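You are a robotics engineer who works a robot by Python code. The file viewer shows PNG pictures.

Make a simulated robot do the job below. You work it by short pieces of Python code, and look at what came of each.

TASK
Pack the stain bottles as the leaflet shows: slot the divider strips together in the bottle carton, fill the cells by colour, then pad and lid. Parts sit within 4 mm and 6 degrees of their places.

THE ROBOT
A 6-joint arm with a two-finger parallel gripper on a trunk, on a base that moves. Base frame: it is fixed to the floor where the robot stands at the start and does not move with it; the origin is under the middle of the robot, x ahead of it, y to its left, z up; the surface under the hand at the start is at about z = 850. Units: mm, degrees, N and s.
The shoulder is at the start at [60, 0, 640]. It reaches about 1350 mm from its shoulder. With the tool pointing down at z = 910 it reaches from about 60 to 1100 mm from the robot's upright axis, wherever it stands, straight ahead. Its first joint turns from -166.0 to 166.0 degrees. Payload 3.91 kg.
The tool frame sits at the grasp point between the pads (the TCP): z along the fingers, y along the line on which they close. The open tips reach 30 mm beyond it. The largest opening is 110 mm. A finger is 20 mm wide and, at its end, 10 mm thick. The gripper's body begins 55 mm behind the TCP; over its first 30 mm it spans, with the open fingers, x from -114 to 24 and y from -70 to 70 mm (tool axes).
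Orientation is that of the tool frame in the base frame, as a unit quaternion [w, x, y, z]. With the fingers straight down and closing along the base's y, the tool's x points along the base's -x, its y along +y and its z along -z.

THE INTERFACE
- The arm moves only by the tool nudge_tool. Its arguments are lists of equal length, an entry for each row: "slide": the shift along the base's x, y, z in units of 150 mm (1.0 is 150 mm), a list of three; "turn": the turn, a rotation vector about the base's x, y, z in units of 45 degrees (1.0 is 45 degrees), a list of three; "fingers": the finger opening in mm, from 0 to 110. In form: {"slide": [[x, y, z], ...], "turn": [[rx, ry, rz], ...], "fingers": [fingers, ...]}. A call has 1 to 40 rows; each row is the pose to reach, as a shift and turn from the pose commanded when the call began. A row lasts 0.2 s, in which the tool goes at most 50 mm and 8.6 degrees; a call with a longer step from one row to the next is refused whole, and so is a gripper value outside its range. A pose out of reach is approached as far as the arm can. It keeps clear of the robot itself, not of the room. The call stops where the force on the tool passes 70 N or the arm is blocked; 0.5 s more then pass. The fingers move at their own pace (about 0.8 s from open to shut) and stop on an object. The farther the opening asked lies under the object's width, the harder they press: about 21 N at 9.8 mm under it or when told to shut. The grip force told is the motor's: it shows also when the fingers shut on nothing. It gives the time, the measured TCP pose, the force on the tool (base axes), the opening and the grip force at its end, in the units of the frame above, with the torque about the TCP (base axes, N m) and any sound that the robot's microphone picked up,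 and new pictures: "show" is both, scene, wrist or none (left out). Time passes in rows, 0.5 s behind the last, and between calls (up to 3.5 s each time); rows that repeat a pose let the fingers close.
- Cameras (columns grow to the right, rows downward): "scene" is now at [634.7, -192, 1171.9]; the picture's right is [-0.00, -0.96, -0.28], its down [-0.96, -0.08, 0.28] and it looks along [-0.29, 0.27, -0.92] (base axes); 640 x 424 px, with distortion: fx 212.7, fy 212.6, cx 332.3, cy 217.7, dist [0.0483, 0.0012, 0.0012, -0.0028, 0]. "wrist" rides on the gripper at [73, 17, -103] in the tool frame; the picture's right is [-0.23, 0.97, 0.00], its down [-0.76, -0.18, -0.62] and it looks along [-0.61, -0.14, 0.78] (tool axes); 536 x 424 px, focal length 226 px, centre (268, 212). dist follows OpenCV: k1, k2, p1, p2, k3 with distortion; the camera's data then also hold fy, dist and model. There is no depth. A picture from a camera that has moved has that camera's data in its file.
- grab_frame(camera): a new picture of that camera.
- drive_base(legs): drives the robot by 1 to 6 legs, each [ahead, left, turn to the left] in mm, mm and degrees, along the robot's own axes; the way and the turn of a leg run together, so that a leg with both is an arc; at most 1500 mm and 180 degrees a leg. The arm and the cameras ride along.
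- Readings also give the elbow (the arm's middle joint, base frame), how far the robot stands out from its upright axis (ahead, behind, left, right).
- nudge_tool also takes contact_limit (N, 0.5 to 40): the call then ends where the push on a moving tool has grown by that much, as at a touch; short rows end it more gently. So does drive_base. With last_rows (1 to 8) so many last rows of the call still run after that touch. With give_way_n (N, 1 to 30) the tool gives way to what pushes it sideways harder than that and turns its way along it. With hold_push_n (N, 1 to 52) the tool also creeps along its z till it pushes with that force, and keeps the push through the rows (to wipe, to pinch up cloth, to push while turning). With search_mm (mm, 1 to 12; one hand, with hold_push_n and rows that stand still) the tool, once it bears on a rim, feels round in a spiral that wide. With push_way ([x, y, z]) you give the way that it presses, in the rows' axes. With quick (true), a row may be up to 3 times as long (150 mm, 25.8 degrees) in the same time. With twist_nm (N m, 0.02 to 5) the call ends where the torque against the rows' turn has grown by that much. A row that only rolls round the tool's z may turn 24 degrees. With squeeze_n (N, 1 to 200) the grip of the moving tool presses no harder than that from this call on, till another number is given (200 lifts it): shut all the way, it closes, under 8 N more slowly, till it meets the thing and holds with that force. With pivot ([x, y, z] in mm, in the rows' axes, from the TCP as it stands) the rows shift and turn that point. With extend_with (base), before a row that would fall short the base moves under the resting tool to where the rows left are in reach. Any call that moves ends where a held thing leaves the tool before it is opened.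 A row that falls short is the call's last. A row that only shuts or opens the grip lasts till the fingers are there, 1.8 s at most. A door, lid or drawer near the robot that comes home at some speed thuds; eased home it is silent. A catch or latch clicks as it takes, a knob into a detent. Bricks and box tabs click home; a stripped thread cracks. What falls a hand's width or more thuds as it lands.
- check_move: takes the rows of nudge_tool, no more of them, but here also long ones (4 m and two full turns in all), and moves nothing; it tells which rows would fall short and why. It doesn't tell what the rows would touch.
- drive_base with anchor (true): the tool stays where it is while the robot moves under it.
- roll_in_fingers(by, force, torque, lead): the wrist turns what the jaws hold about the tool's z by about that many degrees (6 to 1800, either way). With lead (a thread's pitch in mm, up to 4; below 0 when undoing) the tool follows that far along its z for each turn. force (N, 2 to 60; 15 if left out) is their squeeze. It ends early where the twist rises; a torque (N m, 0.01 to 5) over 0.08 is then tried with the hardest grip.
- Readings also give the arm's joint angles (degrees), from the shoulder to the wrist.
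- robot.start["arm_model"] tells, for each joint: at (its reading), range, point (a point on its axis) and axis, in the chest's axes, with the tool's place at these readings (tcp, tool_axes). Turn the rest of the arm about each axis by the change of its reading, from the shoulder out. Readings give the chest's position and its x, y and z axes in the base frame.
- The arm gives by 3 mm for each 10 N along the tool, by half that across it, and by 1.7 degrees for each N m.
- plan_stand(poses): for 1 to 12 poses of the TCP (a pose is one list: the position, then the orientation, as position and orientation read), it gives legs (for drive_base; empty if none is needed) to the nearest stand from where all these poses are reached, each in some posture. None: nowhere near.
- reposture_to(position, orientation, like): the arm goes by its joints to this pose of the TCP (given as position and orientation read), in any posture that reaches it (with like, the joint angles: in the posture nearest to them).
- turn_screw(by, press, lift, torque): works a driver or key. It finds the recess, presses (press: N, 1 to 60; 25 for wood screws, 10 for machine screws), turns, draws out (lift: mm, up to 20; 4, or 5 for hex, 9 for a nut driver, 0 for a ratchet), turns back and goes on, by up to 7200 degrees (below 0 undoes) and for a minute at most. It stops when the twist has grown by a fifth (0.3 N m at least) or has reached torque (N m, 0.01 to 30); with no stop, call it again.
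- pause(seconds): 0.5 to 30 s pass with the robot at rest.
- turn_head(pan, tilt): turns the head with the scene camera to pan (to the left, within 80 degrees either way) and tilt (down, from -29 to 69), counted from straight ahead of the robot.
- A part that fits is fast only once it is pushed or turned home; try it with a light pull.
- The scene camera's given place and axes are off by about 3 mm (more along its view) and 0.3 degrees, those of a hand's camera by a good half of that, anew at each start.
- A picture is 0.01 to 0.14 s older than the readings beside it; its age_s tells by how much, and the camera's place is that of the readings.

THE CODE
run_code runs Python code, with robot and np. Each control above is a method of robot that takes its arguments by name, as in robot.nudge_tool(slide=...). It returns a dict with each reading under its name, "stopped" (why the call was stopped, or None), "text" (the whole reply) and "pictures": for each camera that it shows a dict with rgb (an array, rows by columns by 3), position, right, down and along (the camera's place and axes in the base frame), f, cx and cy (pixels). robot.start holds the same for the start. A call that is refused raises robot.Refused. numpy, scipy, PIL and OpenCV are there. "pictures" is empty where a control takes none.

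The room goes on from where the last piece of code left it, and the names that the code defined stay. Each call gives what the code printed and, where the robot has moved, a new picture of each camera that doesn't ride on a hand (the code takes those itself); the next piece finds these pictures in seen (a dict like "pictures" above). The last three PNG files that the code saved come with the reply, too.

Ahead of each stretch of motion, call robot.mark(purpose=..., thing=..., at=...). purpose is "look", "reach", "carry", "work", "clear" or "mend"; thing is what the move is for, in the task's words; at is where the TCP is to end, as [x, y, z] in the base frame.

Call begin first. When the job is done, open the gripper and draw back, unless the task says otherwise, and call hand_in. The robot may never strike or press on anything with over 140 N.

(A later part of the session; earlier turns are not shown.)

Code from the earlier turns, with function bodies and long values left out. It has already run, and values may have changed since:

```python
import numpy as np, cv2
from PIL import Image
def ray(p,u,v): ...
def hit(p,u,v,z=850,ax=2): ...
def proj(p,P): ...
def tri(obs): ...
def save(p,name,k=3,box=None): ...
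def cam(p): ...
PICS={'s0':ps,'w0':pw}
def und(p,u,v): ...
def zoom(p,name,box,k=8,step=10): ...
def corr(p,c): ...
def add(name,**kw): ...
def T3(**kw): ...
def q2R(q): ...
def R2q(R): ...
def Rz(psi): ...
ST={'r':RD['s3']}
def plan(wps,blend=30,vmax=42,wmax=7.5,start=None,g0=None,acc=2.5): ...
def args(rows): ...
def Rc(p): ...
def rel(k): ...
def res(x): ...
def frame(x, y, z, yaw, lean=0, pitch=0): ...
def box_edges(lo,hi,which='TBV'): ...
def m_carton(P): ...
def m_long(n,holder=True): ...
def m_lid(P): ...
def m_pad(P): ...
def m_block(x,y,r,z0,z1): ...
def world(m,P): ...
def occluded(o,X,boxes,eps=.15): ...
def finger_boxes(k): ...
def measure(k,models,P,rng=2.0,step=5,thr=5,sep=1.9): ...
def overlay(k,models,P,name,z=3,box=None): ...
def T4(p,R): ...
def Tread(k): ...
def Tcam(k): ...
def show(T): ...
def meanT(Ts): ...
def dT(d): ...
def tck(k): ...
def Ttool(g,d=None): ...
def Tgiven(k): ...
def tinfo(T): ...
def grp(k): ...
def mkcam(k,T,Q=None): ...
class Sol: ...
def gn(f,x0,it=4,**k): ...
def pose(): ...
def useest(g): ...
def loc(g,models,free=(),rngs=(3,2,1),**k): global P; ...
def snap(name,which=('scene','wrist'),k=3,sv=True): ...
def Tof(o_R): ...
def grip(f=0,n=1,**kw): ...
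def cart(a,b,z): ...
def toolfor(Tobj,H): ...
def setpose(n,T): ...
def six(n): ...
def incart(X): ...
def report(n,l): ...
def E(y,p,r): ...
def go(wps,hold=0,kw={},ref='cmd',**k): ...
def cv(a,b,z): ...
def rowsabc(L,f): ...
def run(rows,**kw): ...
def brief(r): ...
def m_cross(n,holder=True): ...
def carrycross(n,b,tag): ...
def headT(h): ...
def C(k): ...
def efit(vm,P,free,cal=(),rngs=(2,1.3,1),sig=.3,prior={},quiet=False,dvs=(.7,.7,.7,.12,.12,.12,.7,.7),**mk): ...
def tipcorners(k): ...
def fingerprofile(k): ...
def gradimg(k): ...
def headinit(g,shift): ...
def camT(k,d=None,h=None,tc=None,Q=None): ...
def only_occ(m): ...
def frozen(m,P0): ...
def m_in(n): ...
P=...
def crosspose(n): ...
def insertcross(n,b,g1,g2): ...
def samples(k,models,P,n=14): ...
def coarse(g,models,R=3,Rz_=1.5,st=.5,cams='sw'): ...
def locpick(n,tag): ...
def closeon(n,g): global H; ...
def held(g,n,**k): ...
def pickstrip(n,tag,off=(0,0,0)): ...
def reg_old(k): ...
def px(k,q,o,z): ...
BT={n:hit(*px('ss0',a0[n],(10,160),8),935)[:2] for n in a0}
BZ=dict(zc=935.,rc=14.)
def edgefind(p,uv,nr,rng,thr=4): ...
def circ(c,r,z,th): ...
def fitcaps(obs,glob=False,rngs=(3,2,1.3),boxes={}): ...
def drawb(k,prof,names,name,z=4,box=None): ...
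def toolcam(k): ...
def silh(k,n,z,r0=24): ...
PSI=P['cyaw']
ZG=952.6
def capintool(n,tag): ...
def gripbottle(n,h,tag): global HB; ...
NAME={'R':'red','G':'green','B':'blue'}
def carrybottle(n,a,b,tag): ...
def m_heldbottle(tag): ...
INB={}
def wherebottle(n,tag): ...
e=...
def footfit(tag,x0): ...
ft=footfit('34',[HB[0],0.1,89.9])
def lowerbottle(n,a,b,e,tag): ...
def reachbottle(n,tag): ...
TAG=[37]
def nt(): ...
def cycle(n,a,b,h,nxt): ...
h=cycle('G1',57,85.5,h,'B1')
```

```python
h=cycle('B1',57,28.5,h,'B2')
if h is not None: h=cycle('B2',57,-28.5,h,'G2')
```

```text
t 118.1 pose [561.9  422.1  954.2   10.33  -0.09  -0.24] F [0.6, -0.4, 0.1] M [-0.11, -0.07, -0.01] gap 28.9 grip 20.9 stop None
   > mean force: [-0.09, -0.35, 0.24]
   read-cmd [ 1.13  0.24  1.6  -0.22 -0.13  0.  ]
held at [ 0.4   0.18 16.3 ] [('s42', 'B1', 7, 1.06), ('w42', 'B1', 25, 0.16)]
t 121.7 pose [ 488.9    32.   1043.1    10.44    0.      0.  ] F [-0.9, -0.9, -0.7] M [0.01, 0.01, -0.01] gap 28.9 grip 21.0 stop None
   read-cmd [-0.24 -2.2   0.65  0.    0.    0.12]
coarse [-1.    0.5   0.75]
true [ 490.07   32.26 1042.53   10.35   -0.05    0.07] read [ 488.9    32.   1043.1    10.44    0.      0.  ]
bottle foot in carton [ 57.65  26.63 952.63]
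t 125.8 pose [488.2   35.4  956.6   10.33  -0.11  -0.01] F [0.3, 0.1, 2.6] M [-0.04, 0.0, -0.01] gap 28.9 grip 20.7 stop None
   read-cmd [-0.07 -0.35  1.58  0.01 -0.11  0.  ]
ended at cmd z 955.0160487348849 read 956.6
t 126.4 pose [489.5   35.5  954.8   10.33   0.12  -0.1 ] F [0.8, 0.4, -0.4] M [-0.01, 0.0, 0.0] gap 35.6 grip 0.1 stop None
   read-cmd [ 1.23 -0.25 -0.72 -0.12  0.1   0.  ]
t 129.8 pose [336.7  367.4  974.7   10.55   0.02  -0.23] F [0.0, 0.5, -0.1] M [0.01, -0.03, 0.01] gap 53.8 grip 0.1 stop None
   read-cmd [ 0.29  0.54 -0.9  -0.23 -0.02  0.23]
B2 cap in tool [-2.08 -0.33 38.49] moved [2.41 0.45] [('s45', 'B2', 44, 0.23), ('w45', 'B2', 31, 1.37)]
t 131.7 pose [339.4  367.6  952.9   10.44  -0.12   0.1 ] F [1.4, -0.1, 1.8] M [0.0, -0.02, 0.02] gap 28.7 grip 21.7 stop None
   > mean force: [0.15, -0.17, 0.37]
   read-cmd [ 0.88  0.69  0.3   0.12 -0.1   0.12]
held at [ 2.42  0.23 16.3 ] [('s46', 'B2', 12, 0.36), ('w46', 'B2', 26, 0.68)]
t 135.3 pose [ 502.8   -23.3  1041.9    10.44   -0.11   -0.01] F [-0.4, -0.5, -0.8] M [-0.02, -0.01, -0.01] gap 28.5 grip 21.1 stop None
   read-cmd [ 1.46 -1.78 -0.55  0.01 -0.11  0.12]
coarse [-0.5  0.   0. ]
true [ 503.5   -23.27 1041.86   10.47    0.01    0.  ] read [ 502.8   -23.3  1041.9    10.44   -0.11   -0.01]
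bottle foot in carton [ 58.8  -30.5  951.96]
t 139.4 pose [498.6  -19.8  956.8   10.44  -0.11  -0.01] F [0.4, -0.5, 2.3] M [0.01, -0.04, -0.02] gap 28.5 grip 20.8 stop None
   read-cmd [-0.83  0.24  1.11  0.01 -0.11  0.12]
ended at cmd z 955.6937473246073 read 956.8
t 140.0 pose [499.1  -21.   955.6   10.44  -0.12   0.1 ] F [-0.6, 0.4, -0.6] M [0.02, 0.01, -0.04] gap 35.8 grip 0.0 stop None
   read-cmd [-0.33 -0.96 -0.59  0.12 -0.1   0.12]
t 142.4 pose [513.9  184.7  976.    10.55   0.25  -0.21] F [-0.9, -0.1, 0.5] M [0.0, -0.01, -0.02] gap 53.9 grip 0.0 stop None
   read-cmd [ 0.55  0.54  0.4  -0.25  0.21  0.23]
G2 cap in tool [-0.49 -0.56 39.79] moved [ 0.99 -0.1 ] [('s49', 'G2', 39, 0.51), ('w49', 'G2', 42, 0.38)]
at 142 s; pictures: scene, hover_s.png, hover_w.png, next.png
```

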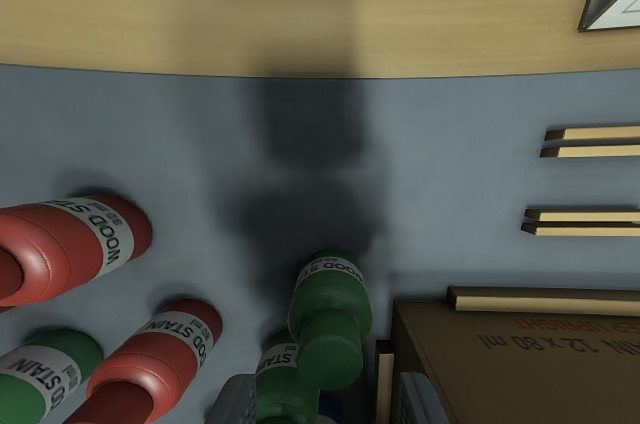

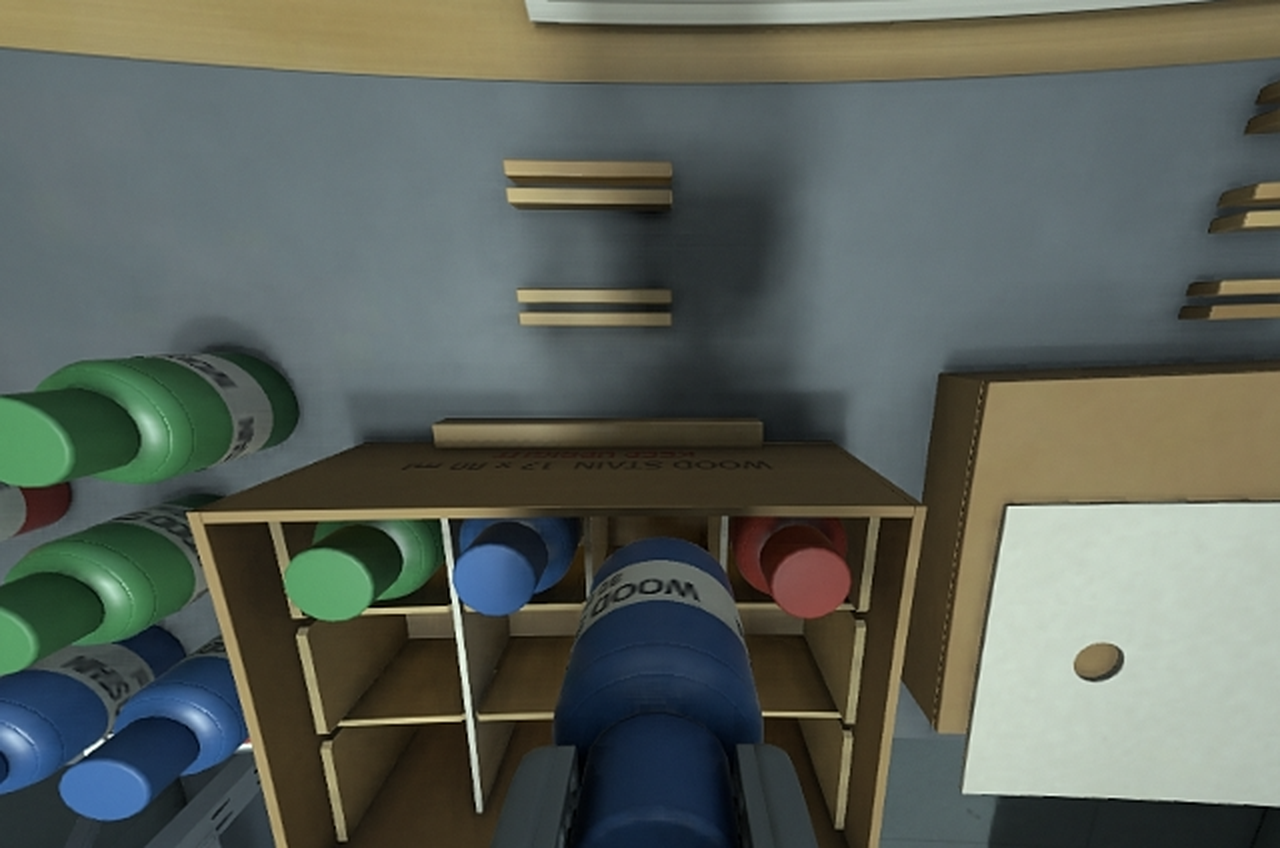

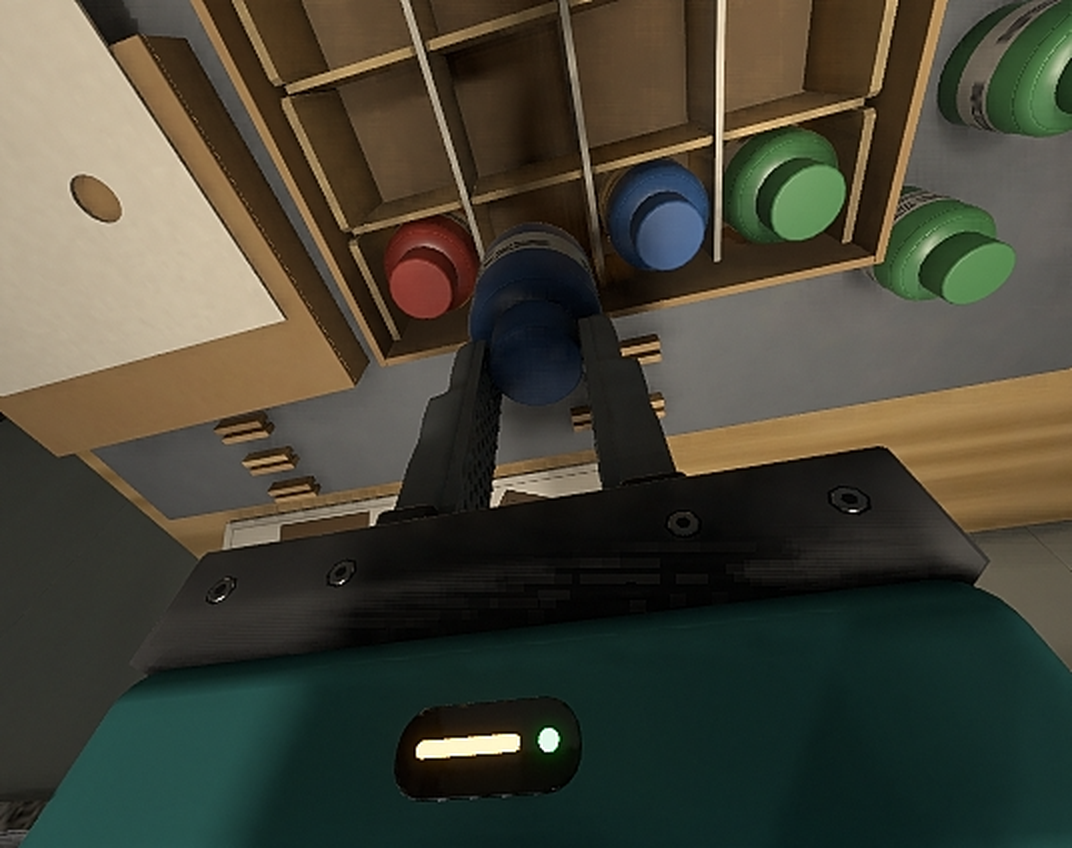

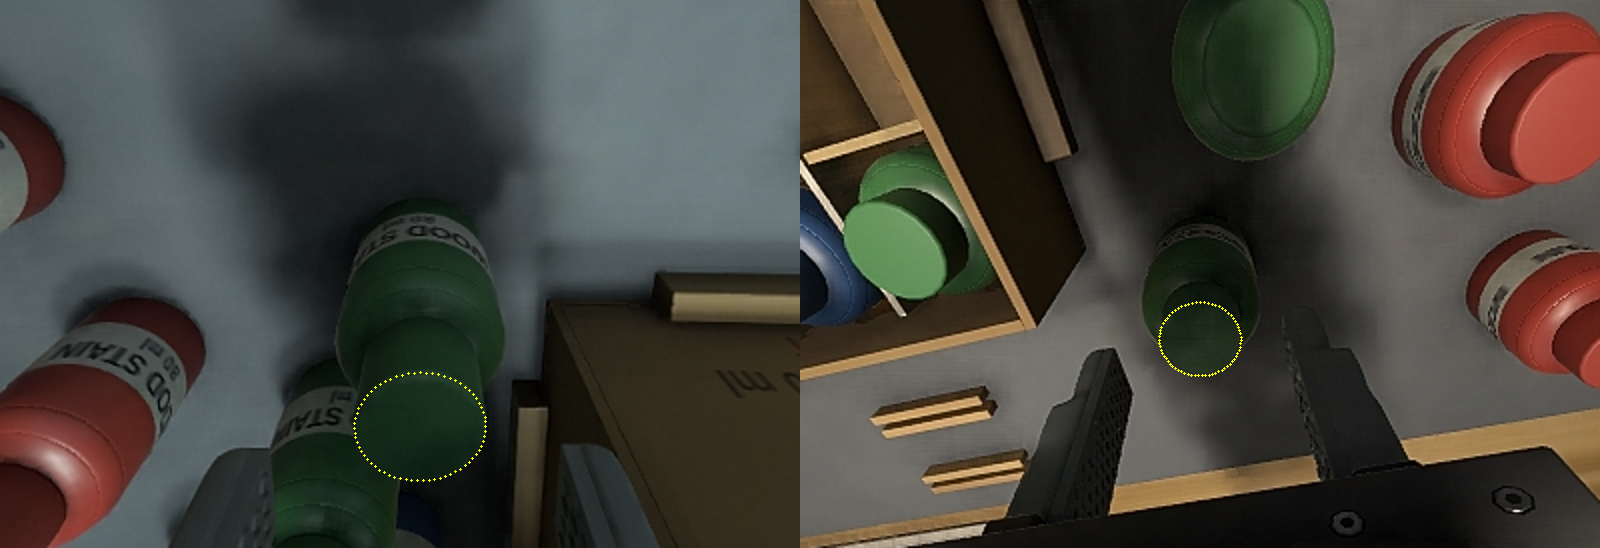

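```python
_cb=carrybottle
def carrybottle(n,a,b,tag): return _cb(n,a-1.2,b+1.5,tag)
h=cycle('G2',0,85.5,h,'R1')
if h is not None: h=cycle('R1',0,28.5,h,'R2')
```

```text
t 144.3 pose [514.9  184.5  951.6   10.44  -0.22  -0.13] F [0.2, -0.4, 1.0] M [0.0, 0.0, 0.0] gap 29.0 grip 20.8 stop None
   > mean force: [0.26, -0.32, 0.42]
   read-cmd [ 0.98  0.8  -1.   -0.09 -0.24  0.12]
held at [-0.21  0.18 16.3 ] [('s50', 'G2', 5, 1.42), ('w50', 'G2', 29, 0.18)]
t 146.8 pose [ 421.9    79.9  1042.5    10.44   -0.22   -0.13] F [0.1, -0.2, -1.3] M [-0.02, -0.01, 0.01] gap 29.0 grip 21.6 stop None
   read-cmd [ 1.1  -1.31  0.05 -0.09 -0.24  0.12]
coarse [0.5 0.  0. ]
true [ 421.83   80.11 1042.24   10.47    0.     -0.17] read [ 421.9    79.9  1042.5    10.44   -0.22   -0.13]
bottle foot in carton [ -0.39  85.55 952.34]
t 151.4 pose [421.7   80.1  957.5   10.44  -0.1   -0.12] F [-1.0, 0.2, -0.3] M [0.03, 0.02, 0.01] gap 29.0 grip 20.8 stop stopped in row 19: the force on the tool changed by as much as was asked; the commanded pose now lies on the row's line, as far along as the tool got
   read-cmd [ 0.55 -1.13 -0.01 -0.1  -0.12  0.12]
ended at cmd z 957.5121588409825 read 957.5
t 151.9 pose [421.9   80.   957.4   10.44  -0.1   -0.12] F [0.8, 0.5, 0.1] M [0.0, 0.0, 0.01] gap 35.8 grip 0.0 stop None
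   read-cmd [ 0.75 -1.23 -0.61 -0.1  -0.12  0.12]
t 154.8 pose [526.   337.8  974.5   10.21   0.23   0.02] F [-0.3, 0.0, 0.2] M [0.0, -0.03, 0.02] gap 53.2 grip 0.0 stop None
   read-cmd [-1.25 -0.66 -1.1  -0.02  0.23 -0.11]
R1 cap in tool [ 0.18 -0.32 38.29] moved [-1.52 -1.02] [('s53', 'R1', 40, 0.6), ('w53', 'R1', 42, 0.3)]
t 156.9 pose [526.9  338.7  951.    10.21  -0.22  -0.13] F [0.0, -0.6, 1.4] M [0.02, 0.05, -0.02] gap 29.3 grip 20.2 stop None
   > mean force: [0.12, -0.97, 1.09]
   read-cmd [-0.24  0.59 -1.6  -0.09 -0.24 -0.11]
held at [-1.4   0.08 16.31] [('s54', 'R1', 2, 3.56), ('w54', 'R1', 26, 0.17)]
t 160.2 pose [ 431.8    23.6  1041.1    10.21    0.      0.  ] F [-0.2, -0.3, -0.4] M [-0.01, 0.0, 0.01] gap 29.3 grip 20.9 stop None
   read-cmd [ 1.96 -1.32 -1.35  0.    0.   -0.11]
coarse [ 1.    0.   -0.75]
true [ 431.01   23.02 1041.63   10.25   -0.03    0.04] read [ 431.8    23.6  1041.1    10.21    0.      0.  ]
bottle foot in carton [ -0.35  28.02 951.73]
t 164.5 pose [430.3   24.6  954.7   10.21  -0.11  -0.01] F [0.7, 0.2, -0.4] M [0.02, -0.01, 0.01] gap 29.3 grip 21.6 stop None
   read-cmd [ 0.22 -0.81 -1.22  0.01 -0.11 -0.11]
ended at cmd z 955.9248860039291 read 954.7
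t 165.1 pose [430.5   24.1  954.8   10.21   0.     0.  ] F [-0.9, 0.1, 0.0] M [-0.01, 0.0, 0.03] gap 35.9 grip 0.0 stop None
   read-cmd [ 0.42 -1.31 -1.62  0.    0.   -0.11]
t 168.3 pose [474.8  418.8  974.2   10.33   0.25  -0.21] F [0.2, 0.0, 0.2] M [-0.03, 0.0, 0.03] gap 53.8 grip 0.0 stop None
   read-cmd [-0.37  0.66 -1.4  -0.25  0.21  0.  ]
R2 cap in tool [ 0.34 -1.   38.  ] moved [-0.66 -0.54] [('s57', 'R2', 43, 0.4), ('w57', 'R2', 42, 0.4)]
at 168 s; pictures: scene, hover_s.png, hover_w.png, next.png
```

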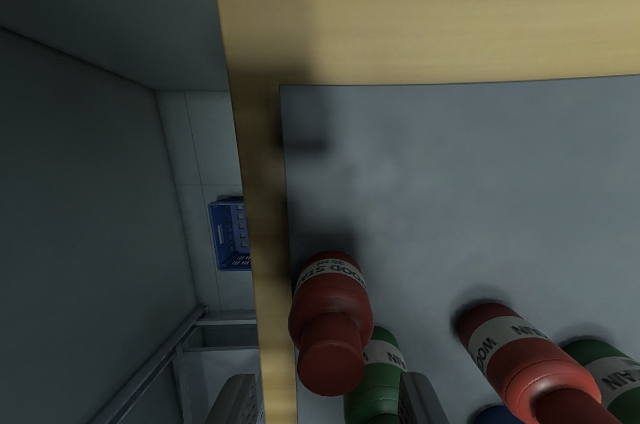

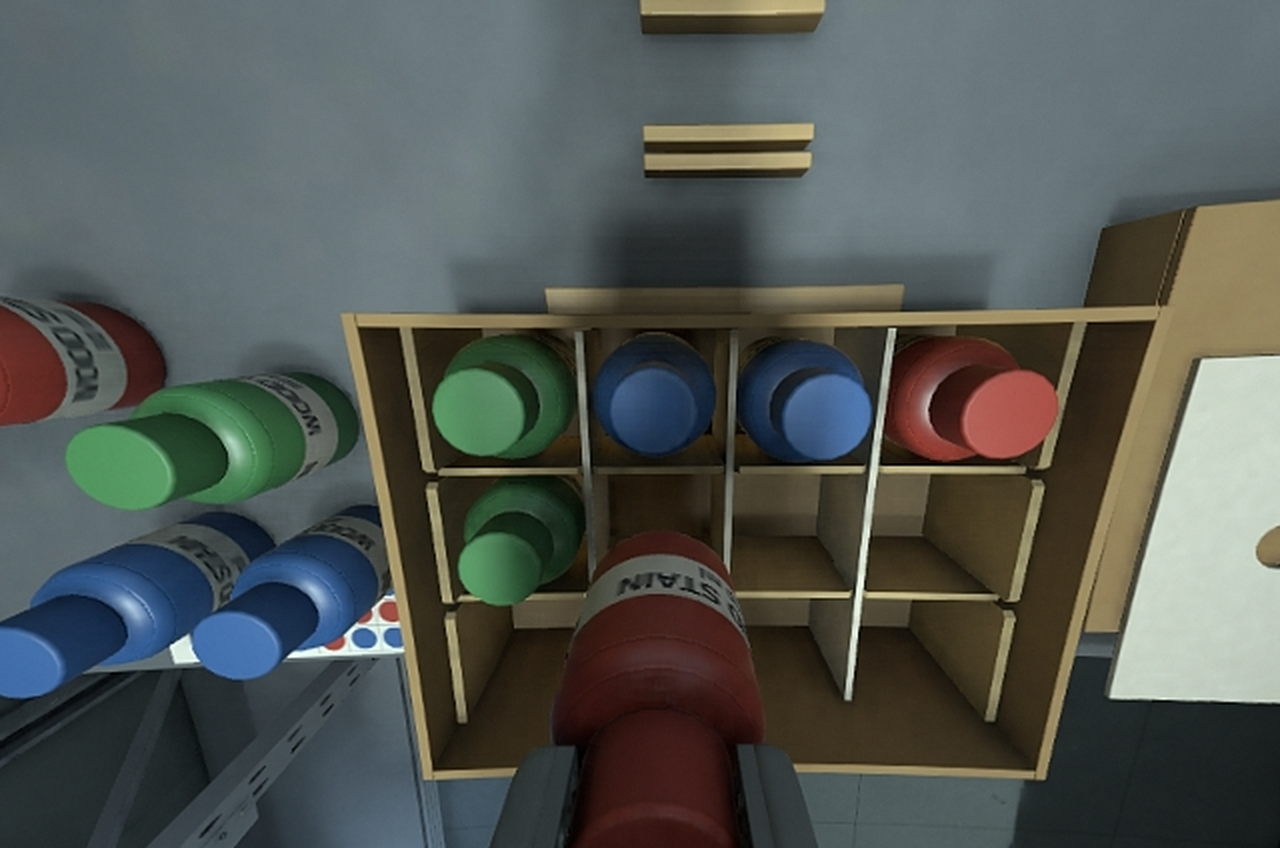

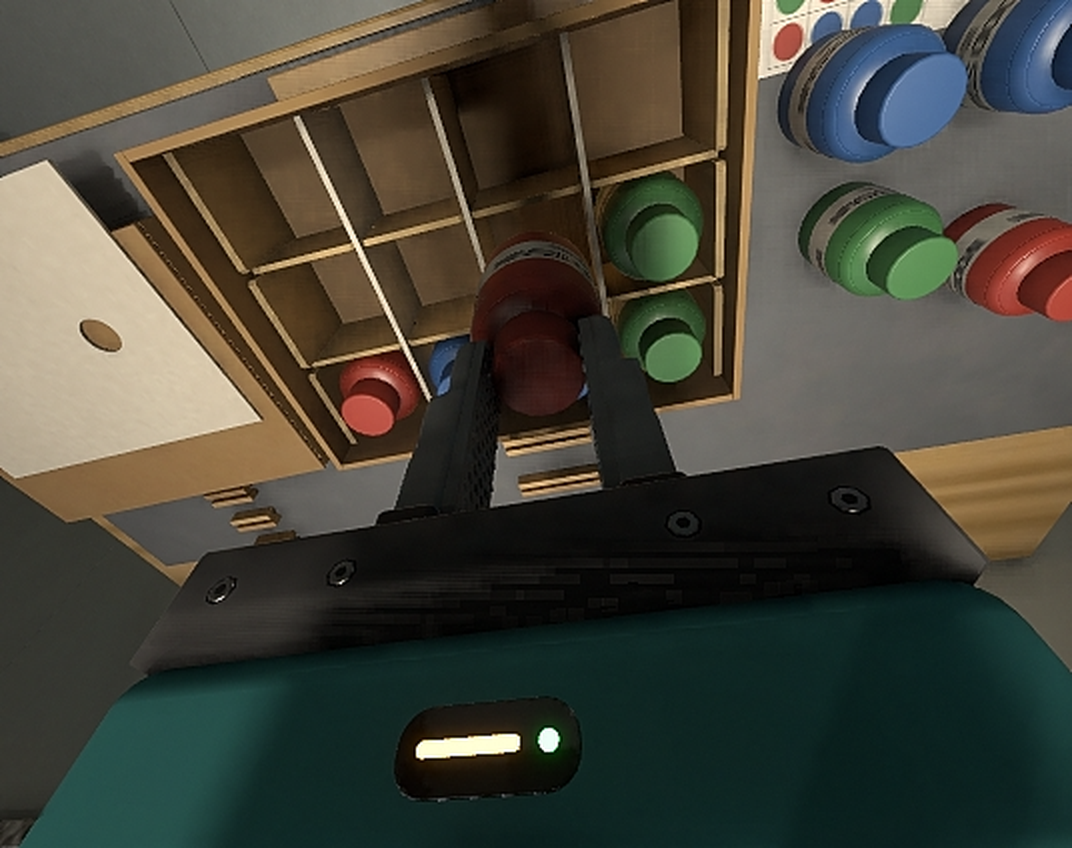

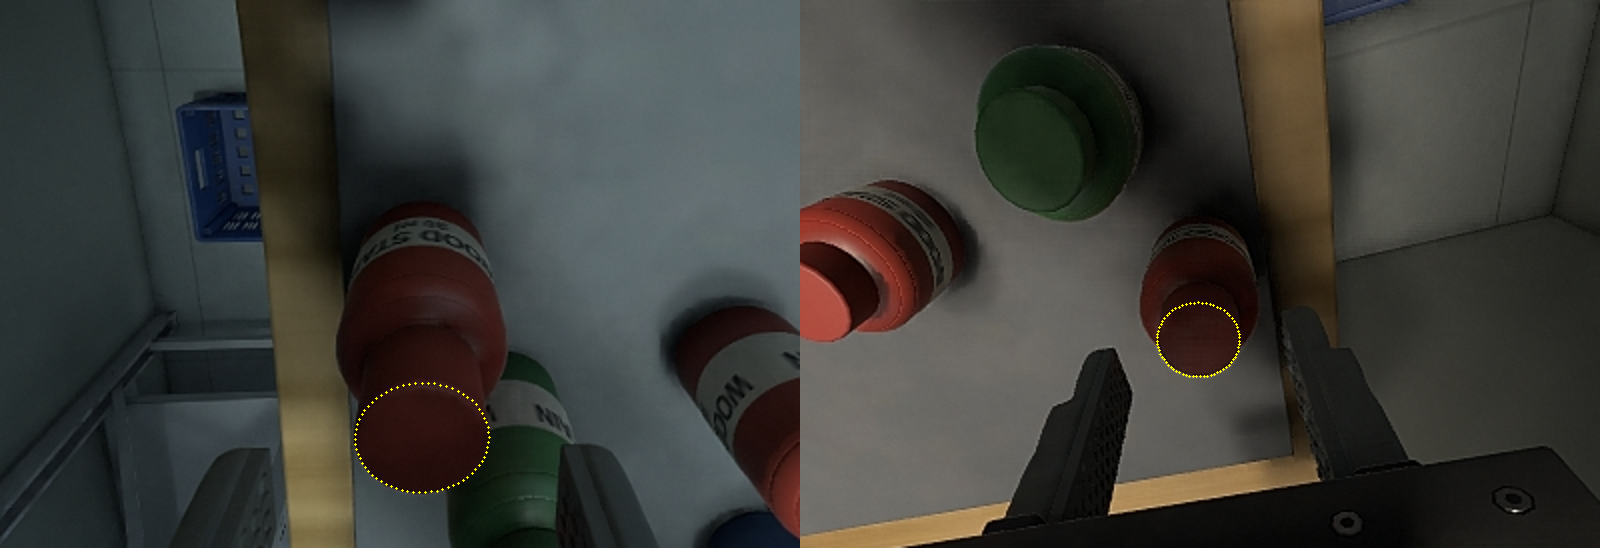

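```python
h=cycle('R2',0,-28.5,h,'G3')
if h is not None: h=cycle('G3',0,-85.5,h,'R3')
```

```text
t 170.2 pose [474.9  417.5  951.1   10.33  -0.2   -0.36] F [0.0, 0.5, 1.0] M [0.01, 0.01, 0.03] gap 29.1 grip 21.4 stop None
   > mean force: [0.39, -0.38, 0.26]
   read-cmd [-0.11  0.4  -1.5  -0.32 -0.26  0.  ]
held at [ 0.59  0.11 16.3 ] [('s58', 'R2', 10, 0.48), ('w58', 'R2', 24, 0.7)]
t 174.5 pose [ 442.7   -30.1  1042.9    10.21   -0.11   -0.01] F [0.8, 0.3, -1.4] M [0.02, -0.01, -0.02] gap 29.1 grip 21.0 stop None
   read-cmd [ 0.68  0.7   0.45  0.01 -0.11 -0.11]
coarse [-0.5  -0.5   0.75]
true [ 443.61  -30.6  1041.68   10.34    0.03    0.07] read [ 442.7   -30.1  1042.9    10.21   -0.11   -0.01]
bottle foot in carton [  0.35 -26.93 951.78]
t 178.7 pose [441.6  -31.8  955.8   10.21  -0.11  -0.01] F [-1.5, 0.4, 2.0] M [-0.01, 0.05, -0.03] gap 29.1 grip 21.5 stop None
   read-cmd [-0.36  0.45 -0.07  0.01 -0.11 -0.11]
ended at cmd z 955.8730275215108 read 955.8
t 179.5 pose [441.8  -31.4  955.4   10.21   0.     0.  ] F [-0.4, 1.0, 0.0] M [-0.01, 0.0, -0.01] gap 35.8 grip 0.0 stop None
   read-cmd [-0.16  0.85 -0.97  0.    0.   -0.11]
t 184.0 pose [415.4  375.3  974.6   10.44   0.23   0.02] F [-0.5, 0.5, 0.5] M [0.0, -0.02, 0.02] gap 54.3 grip 0.0 stop None
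   read-cmd [-0.62  0.54 -1.   -0.02  0.23  0.12]
G3 cap in tool [-1.18 -0.4  38.39] moved [0.47 0.35] [('s61', 'G3', 44, 0.91), ('w61', 'G3', 45, 0.39)]
t 185.8 pose [418.1  374.2  951.9   10.33   0.1    0.12] F [0.5, 0.7, 0.9] M [0.06, 0.04, -0.01] gap 28.9 grip 21.1 stop None
   > mean force: [-0.33, 0.08, 0.65]
   read-cmd [ 0.85 -0.37 -0.7   0.1   0.12  0.  ]
held at [ 1.68  0.16 16.3 ] [('s62', 'G3', 15, 0.27), ('w62', 'G3', 23, 0.25)]
t 190.3 pose [ 454.3   -86.2  1040.5    10.33    0.11    0.01] F [0.6, -0.7, -0.8] M [-0.01, -0.02, 0.0] gap 28.9 grip 21.3 stop None
   read-cmd [ 1.    0.48 -1.95 -0.01  0.11  0.  ]
coarse [-1.5  -1.   -0.75]
true [ 455.84  -86.83 1040.95   10.38    0.11    0.02] read [ 454.3   -86.2  1040.5    10.33    0.11    0.01]
bottle foot in carton [  1.1  -84.49 951.06]
t 194.5 pose [453.   -89.8  955.8   10.33   0.1    0.12] F [0.5, 0.0, 0.3] M [0.06, 0.06, 0.05] gap 28.9 grip 21.5 stop None
   read-cmd [ 0.52 -2.05 -0.79  0.1   0.12  0.  ]
ended at cmd z 956.5942431389643 read 955.8
t 195.2 pose [453.6  -86.5  955.7   10.33   0.22   0.13] F [0.3, 0.0, -0.2] M [0.02, -0.02, -0.02] gap 35.9 grip 0.1 stop None
   read-cmd [ 1.12  1.25 -1.39  0.09  0.24  0.  ]
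t 198.9 pose [455.5  286.5  974.5   10.44   0.1    0.12] F [1.4, -0.1, -0.9] M [0.03, 0.0, 0.03] gap 53.9 grip 0.0 stop None
   read-cmd [ 1.06  0.2  -1.1   0.1   0.12  0.12]
R3 cap in tool [ 1.96 -0.74 38.3 ] moved [-0.82 -0.81] [('s65', 'R3', 41, 0.39), ('w65', 'R3', 46, 0.46)]
at 199 s; pictures: scene, hover_s.png, hover_w.png, next.png
```

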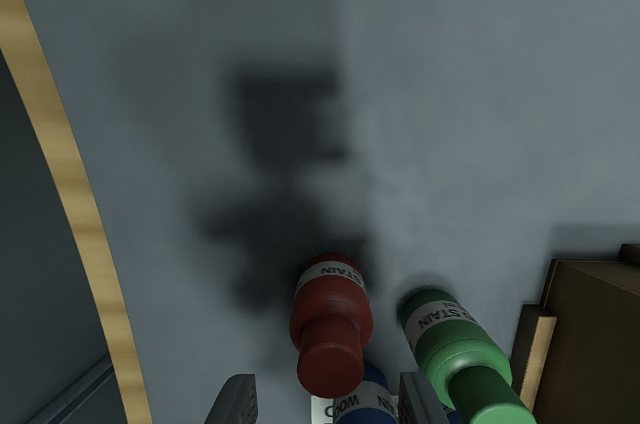

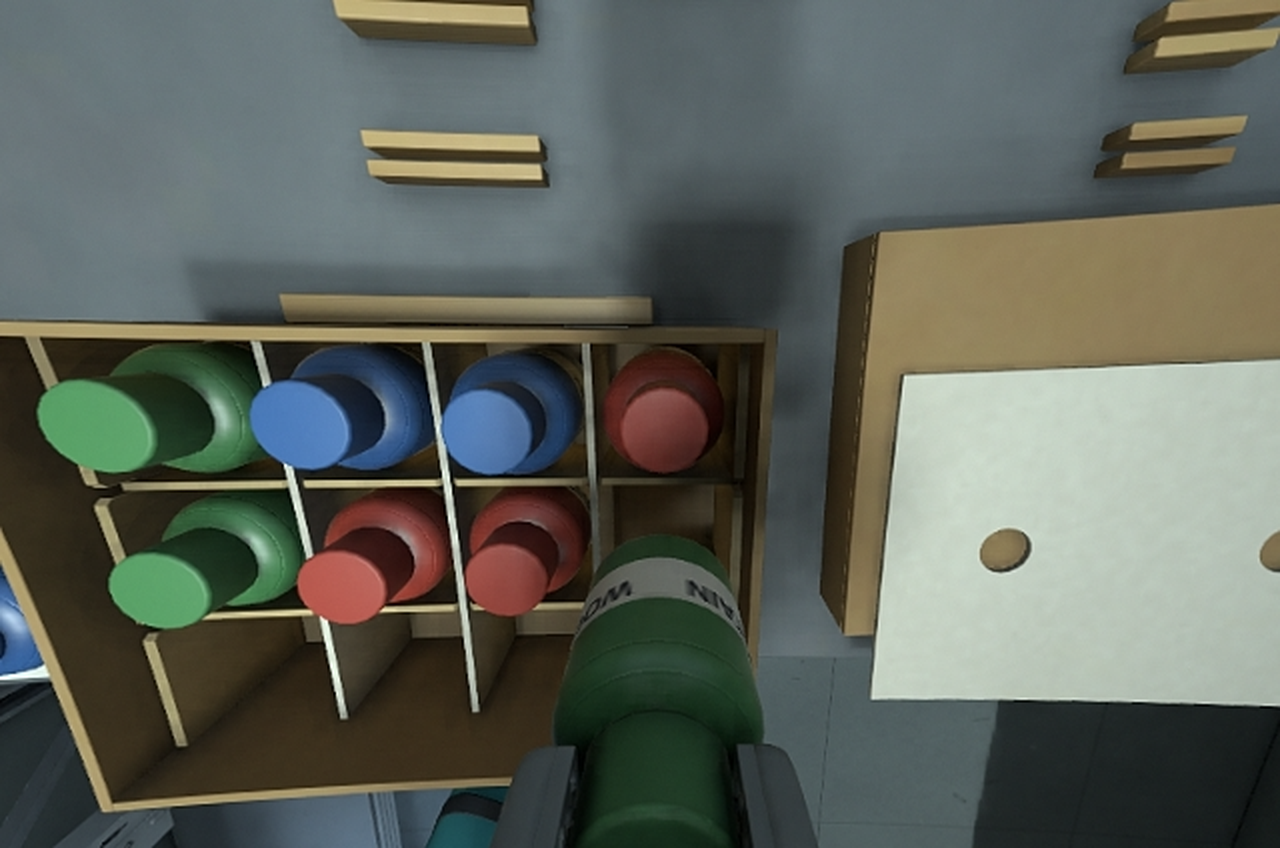

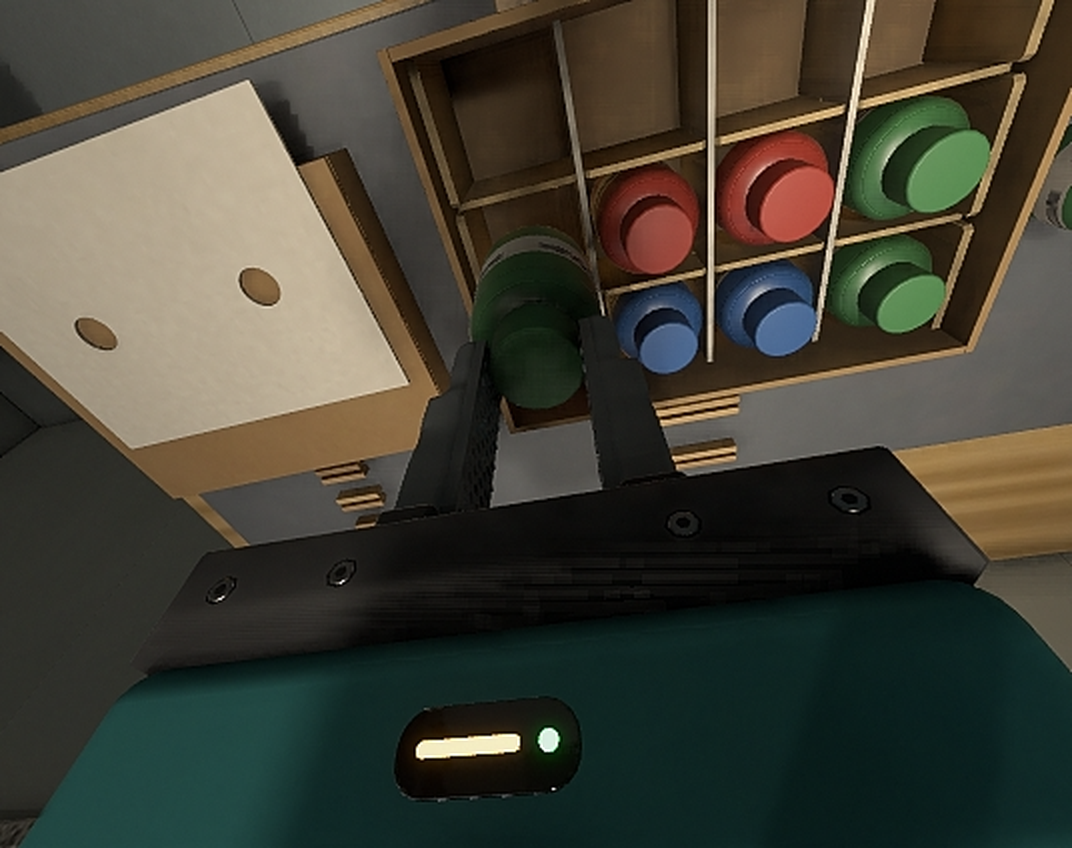

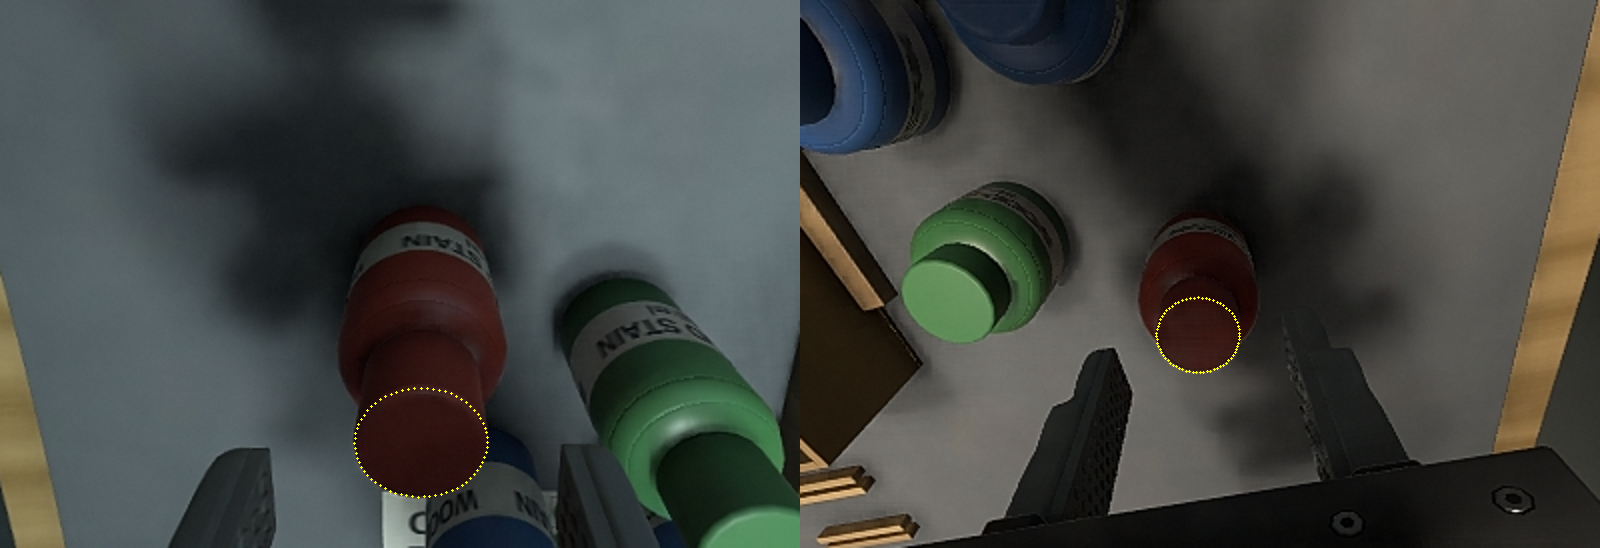

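```python
h=cycle('R3',-57,85.5,h,'B3')
if h is not None: h=cycle('B3',-57,28.5,h,'B4')
```

```text
t 200.8 pose [452.9  282.8  951.3   10.44  -0.1   -0.12] F [-1.0, 0.5, -0.4] M [0.01, 0.06, 0.0] gap 29.1 grip 21.2 stop None
   > mean force: [0.35, -0.09, 0.22]
   read-cmd [ 0.25 -2.43 -1.3  -0.1  -0.12  0.12]
held at [-2.37 -0.11 16.3 ] [('s66', 'R3', 1, 2.33), ('w66', 'R3', 31, 0.14)]
t 204.3 pose [ 363.     70.6  1043.1    10.55   -0.1    -0.12] F [0.0, -0.5, -1.7] M [0.0, 0.03, 0.0] gap 29.0 grip 21.1 stop None
   read-cmd [ 0.4  -0.01  0.65 -0.1  -0.12  0.23]
coarse [-1.    0.    0.75]
true [ 364.03   70.48 1042.43   10.56   -0.09   -0.11] read [ 363.     70.6  1043.1    10.55   -0.1    -0.12]
bottle foot in carton [-56.67  86.39 952.54]
t 208.4 pose [363.    70.6  954.9   10.56  -0.22  -0.14] F [0.3, 0.7, 2.2] M [0.01, -0.04, -0.04] gap 29.0 grip 21.7 stop None
   read-cmd [ 0.55  0.83 -0.21 -0.09 -0.24  0.23]
ended at cmd z 955.1119541048757 read 954.9
t 209.0 pose [362.7   70.7  954.8   10.55   0.24  -0.09] F [-0.3, 0.3, 0.2] M [0.01, -0.03, 0.0] gap 35.7 grip 0.0 stop None
   read-cmd [ 0.25  0.93 -0.81 -0.13  0.22  0.23]
t 211.6 pose [360.1  242.2  973.8   10.1    0.35  -0.08] F [-0.1, 0.3, -0.3] M [0.07, 0.02, 0.0] gap 53.8 grip 0.1 stop None
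   read-cmd [ 1.25 -0.14 -1.8  -0.15  0.33 -0.22]
B3 cap in tool [ 0.07  0.92 37.59] moved [0.8  0.66] [('s69', 'B3', 46, 0.35), ('w69', 'B3', 47, 0.54)]
t 213.5 pose [359.6  241.8  951.3   10.1   -0.11  -0.01] F [-0.5, -0.2, -0.3] M [0.04, -0.01, 0.0] gap 28.7 grip 21.3 stop None
   > mean force: [-0.02, 0.02, 0.06]
   read-cmd [ 0.99 -1.43 -1.3   0.01 -0.11 -0.22]
held at [-0.06 -0.69 16.3 ] [('s70', 'B3', 5, 1.2), ('w70', 'B3', 28, 0.48)]
t 216.4 pose [ 375.9    15.3  1042.4    10.1    -0.1    -0.12] F [0.1, 0.4, -0.3] M [-0.04, -0.02, 0.0] gap 28.7 grip 21.1 stop None
   read-cmd [ 0.82  0.35 -0.05 -0.1  -0.12 -0.22]
coarse [ 0. -1.  0.]
true [ 376.1    14.09 1042.7    10.17   -0.05   -0.01] read [ 375.9    15.3  1042.4    10.1    -0.1    -0.12]
bottle foot in carton [-57.29  28.61 952.8 ]
t 221.0 pose [375.1   14.8  955.2   10.1   -0.11  -0.01] F [-0.2, 0.6, -0.1] M [0.03, 0.02, 0.03] gap 28.7 grip 20.6 stop stopped in row 19: the force on the tool changed by as much as was asked; the commanded pose now lies on the row's line, as far along as the tool got
   read-cmd [-0.25 -0.1  -0.    0.01 -0.11 -0.22]
ended at cmd z 955.2000936756925 read 955.2
t 221.5 pose [376.9   14.4  955.6   10.1   -0.11  -0.01] F [-0.4, 0.4, -0.3] M [-0.02, 0.01, 0.04] gap 35.7 grip 0.1 stop None
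   read-cmd [ 1.55 -0.5  -0.1   0.01 -0.11 -0.22]
t 223.7 pose [373.5  173.2  975.7   10.33  -0.11  -0.01] F [-0.1, 0.7, 0.7] M [-0.01, 0.03, -0.06] gap 53.9 grip 0.0 stop None
   read-cmd [ 0.83  0.73  0.1   0.01 -0.11  0.  ]
B4 cap in tool [-0.28 -1.13 39.49] moved [ 1.39 -0.33] [('s73', 'B4', 44, 0.79), ('w73', 'B4', 46, 0.47)]
at 224 s; pictures: scene, hover_s.png, hover_w.png, next.png
```

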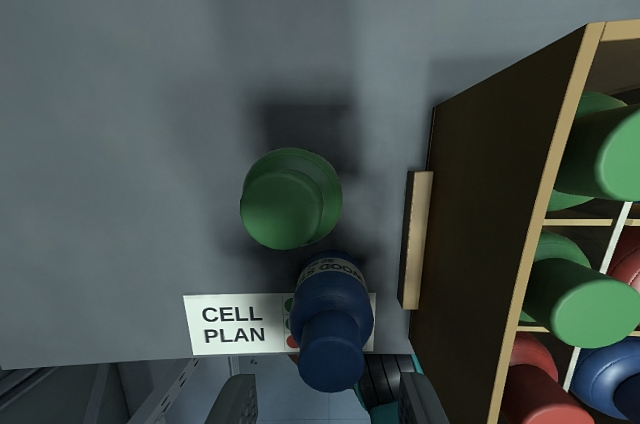

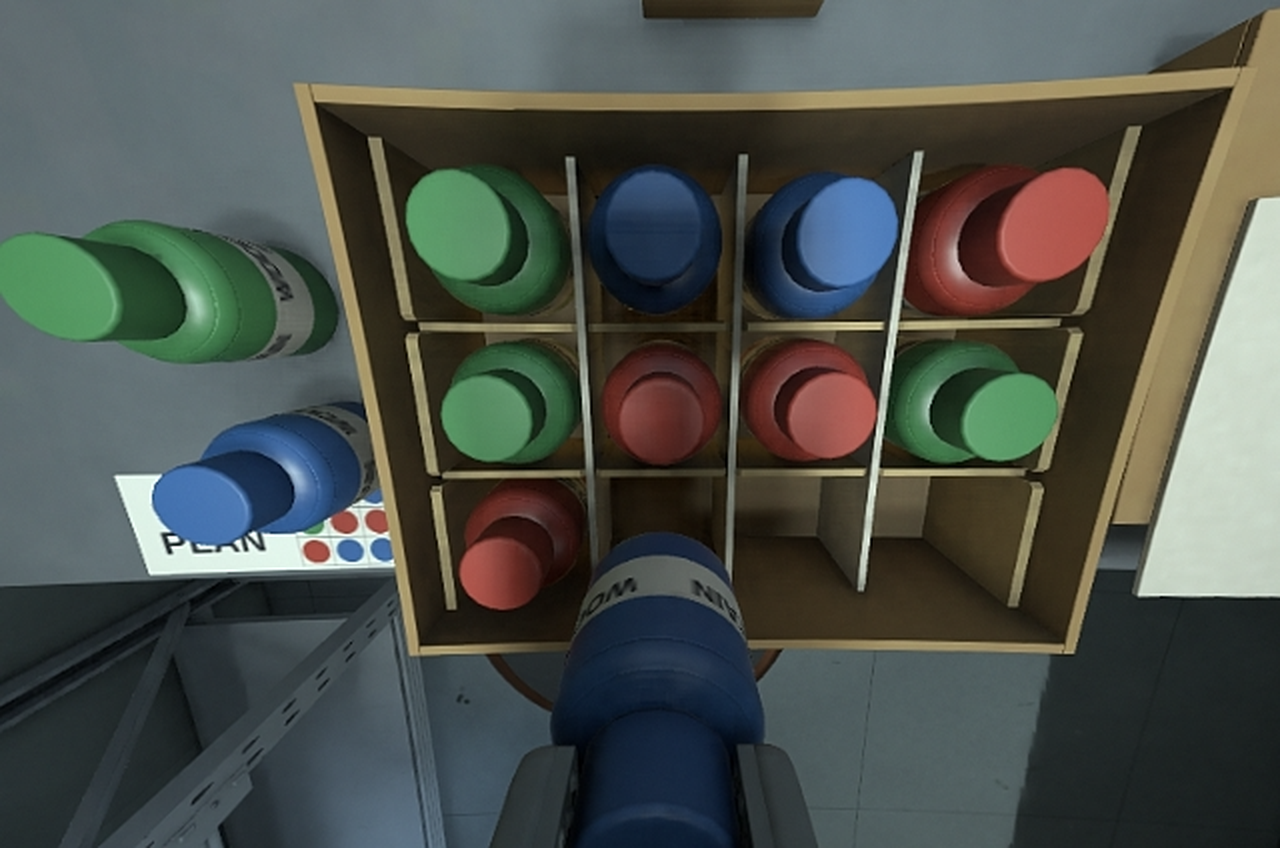

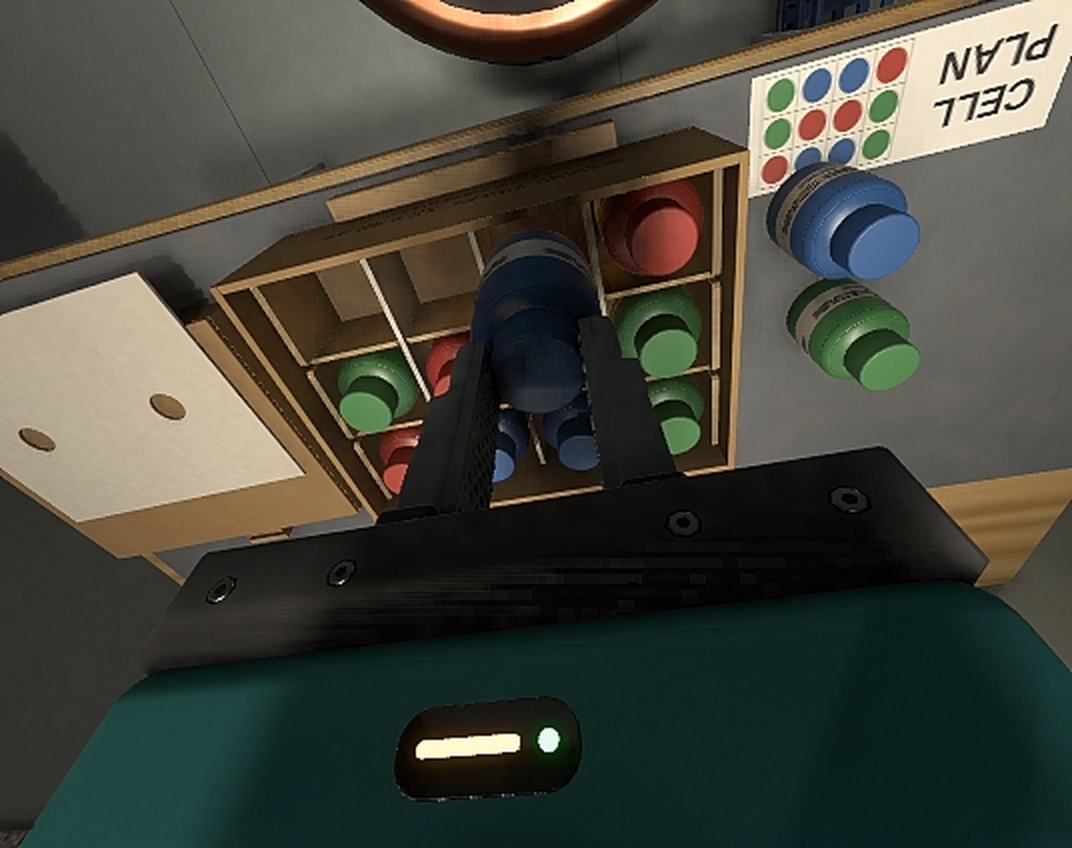

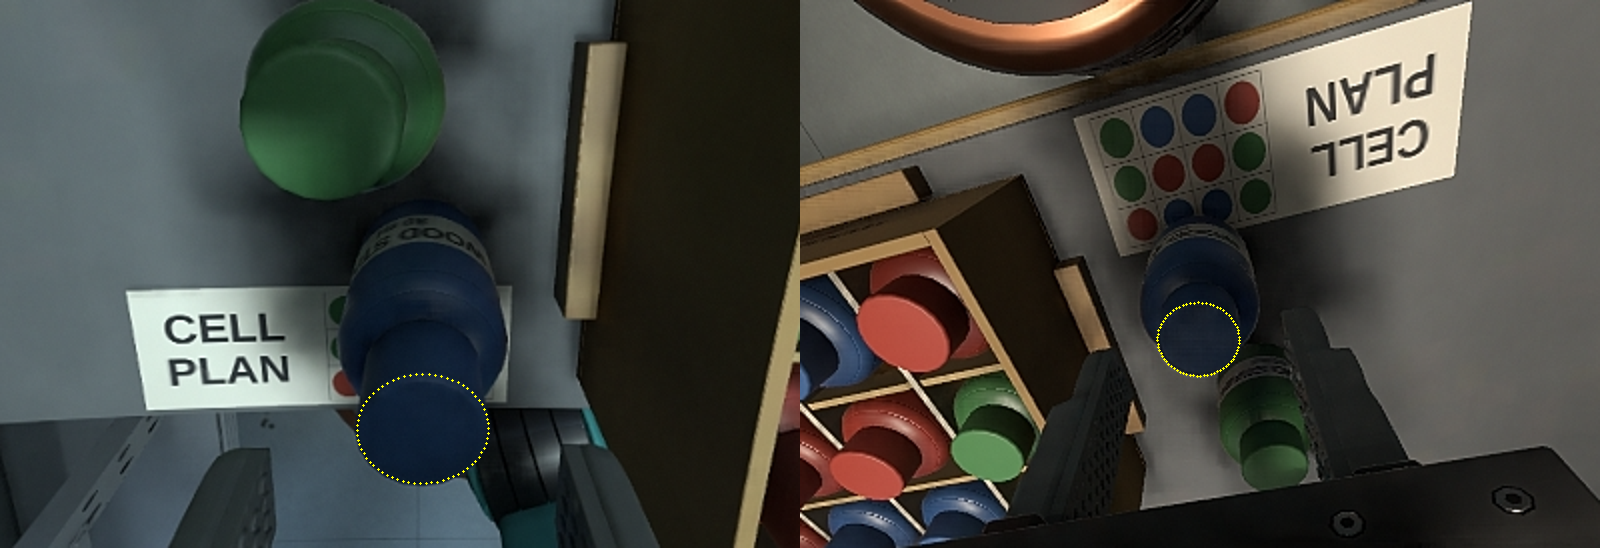

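```python
h=cycle('B4',-57,-28.5,h,'G4')
if h is not None: h=cycle('G4',-57,-85.5,h,None)
print(TAG); save(PICS['s'+str(TAG[0]-1)],'hover_s.png',2);save(PICS['w'+str(TAG[0]-1)],'hover_w.png',3)
print(ST['r']['text'])
```

```text
t 225.6 pose [373.4  171.8  953.6   10.33  -0.01   0.11] F [0.1, 1.1, 0.2] M [-0.01, -0.01, 0.03] gap 28.6 grip 20.6 stop None
   > mean force: [0.04, 0.4, 0.09]
   read-cmd [0.26 0.39 1.   0.11 0.01 0.  ]
held at [-0.07  0.3  16.3 ] [('s74', 'B4', 5, 0.76), ('w74', 'B4', 29, 0.19)]
t 228.2 pose [ 386.9   -41.7  1042.1    10.33    0.11    0.01] F [0.0, -0.1, -1.2] M [-0.04, 0.03, -0.01] gap 28.6 grip 21.5 stop None
   read-cmd [ 1.61 -0.57 -0.35 -0.01  0.11  0.  ]
coarse [0.   0.   0.75]
true [ 387.42  -42.08 1041.47   10.33    0.26    0.15] read [ 386.9   -41.7  1042.1    10.33    0.11    0.01]
bottle foot in carton [-56.68 -27.92 951.57]
t 232.3 pose [386.   -42.3  957.3   10.33  -0.01   0.11] F [-0.1, 1.0, 0.9] M [-0.02, 0.0, -0.01] gap 28.6 grip 20.8 stop None
   read-cmd [ 0.91 -0.61  1.22  0.11  0.01  0.  ]
ended at cmd z 956.0758247605531 read 957.3
t 232.8 pose [386.9  -42.6  956.3   10.33   0.11   0.01] F [-0.8, -0.1, 0.0] M [0.01, 0.02, -0.02] gap 36.0 grip 0.1 stop None
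   read-cmd [ 1.81 -0.91 -0.28 -0.01  0.11  0.  ]
t 235.6 pose [438.9  202.5  976.2   10.44   0.09   0.24] F [0.2, -0.4, 0.4] M [0.0, -0.03, 0.0] gap 53.9 grip 0.1 stop None
   read-cmd [ 1.01 -0.47  0.6   0.22  0.13  0.12]
G4 cap in tool [ 0.42 -1.42 39.99] moved [ 0.76 -1.79] [('s77', 'G4', 32, 0.47), ('w77', 'G4', 48, 0.72)]
t 237.5 pose [439.   199.8  953.6   10.55  -0.14   0.22] F [0.2, -0.6, -0.6] M [0.03, -0.03, -0.02] gap 29.0 grip 21.2 stop None
   > mean force: [0.56, 0.59, 0.42]
   read-cmd [ 1.27 -1.7   1.    0.24 -0.09  0.23]
held at [-1.3  -0.13 16.3 ] [('s78', 'G4', 13, 0.34), ('w78', 'G4', 28, 0.52)]
t 240.6 pose [ 393.5   -96.9  1043.7    10.55   -0.12    0.1 ] F [-0.6, -0.1, -1.2] M [0.0, 0.01, 0.0] gap 29.0 grip 20.8 stop None
   read-cmd [-0.79  0.53  1.25  0.12 -0.1   0.23]
coarse [0.   0.   0.75]
true [ 394.14  -97.55 1042.84   10.5    -0.01    0.25] read [ 393.5   -96.9  1043.7    10.55   -0.12    0.1 ]
bottle foot in carton [-58.36 -83.76 952.94]
t 244.7 pose [396.9  -97.1  956.9   10.55  -0.12   0.1 ] F [0.2, -1.4, 2.1] M [-0.07, -0.03, 0.0] gap 29.0 grip 21.0 stop None
   read-cmd [ 1.13  1.65  2.19  0.12 -0.1   0.23]
ended at cmd z 954.7133155028487 read 956.9
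t 245.4 pose [395.5  -97.   954.    10.44  -0.11  -0.01] F [0.5, -0.2, -1.4] M [0.03, -0.01, 0.01] gap 35.7 grip 0.0 stop None
   read-cmd [-0.27  1.75 -1.21  0.01 -0.11  0.12]
[80]
time_s: 245.4
position: [395.5, -97.0, 954.0]
orientation: [0.001, -0.091, 0.996, 0.0]
wrist_force: [0.5, -0.2, -1.4]
moment: [0.03, -0.01, 0.01]
finger_gap: 35.7
gripper_force: 0.0
joint angles: [16.3, -24.0, 0.0, 122.9, 0.1, 80.9, -26.7]
elbow: [-129.3, 54.3, 1201.3]
joints allow a turn about the tool's z of: [190.0, -140.0]
robot x, y, heading: [0.4, 1.9, 0.0]
stands out: [519.0, 305.0, 305.0, 305.0]
chest position: [61.0, -0.2, 639.2]
chest axes: [[1.0, 0.0, -0.001], [0.0, 1.0, 0.0], [0.001, 0.0, 1.0]]
head pan, tilt: [0.1, 15.0]
at 245 s; pictures: scene, w79.png, hover_s.png, hover_w.png
```

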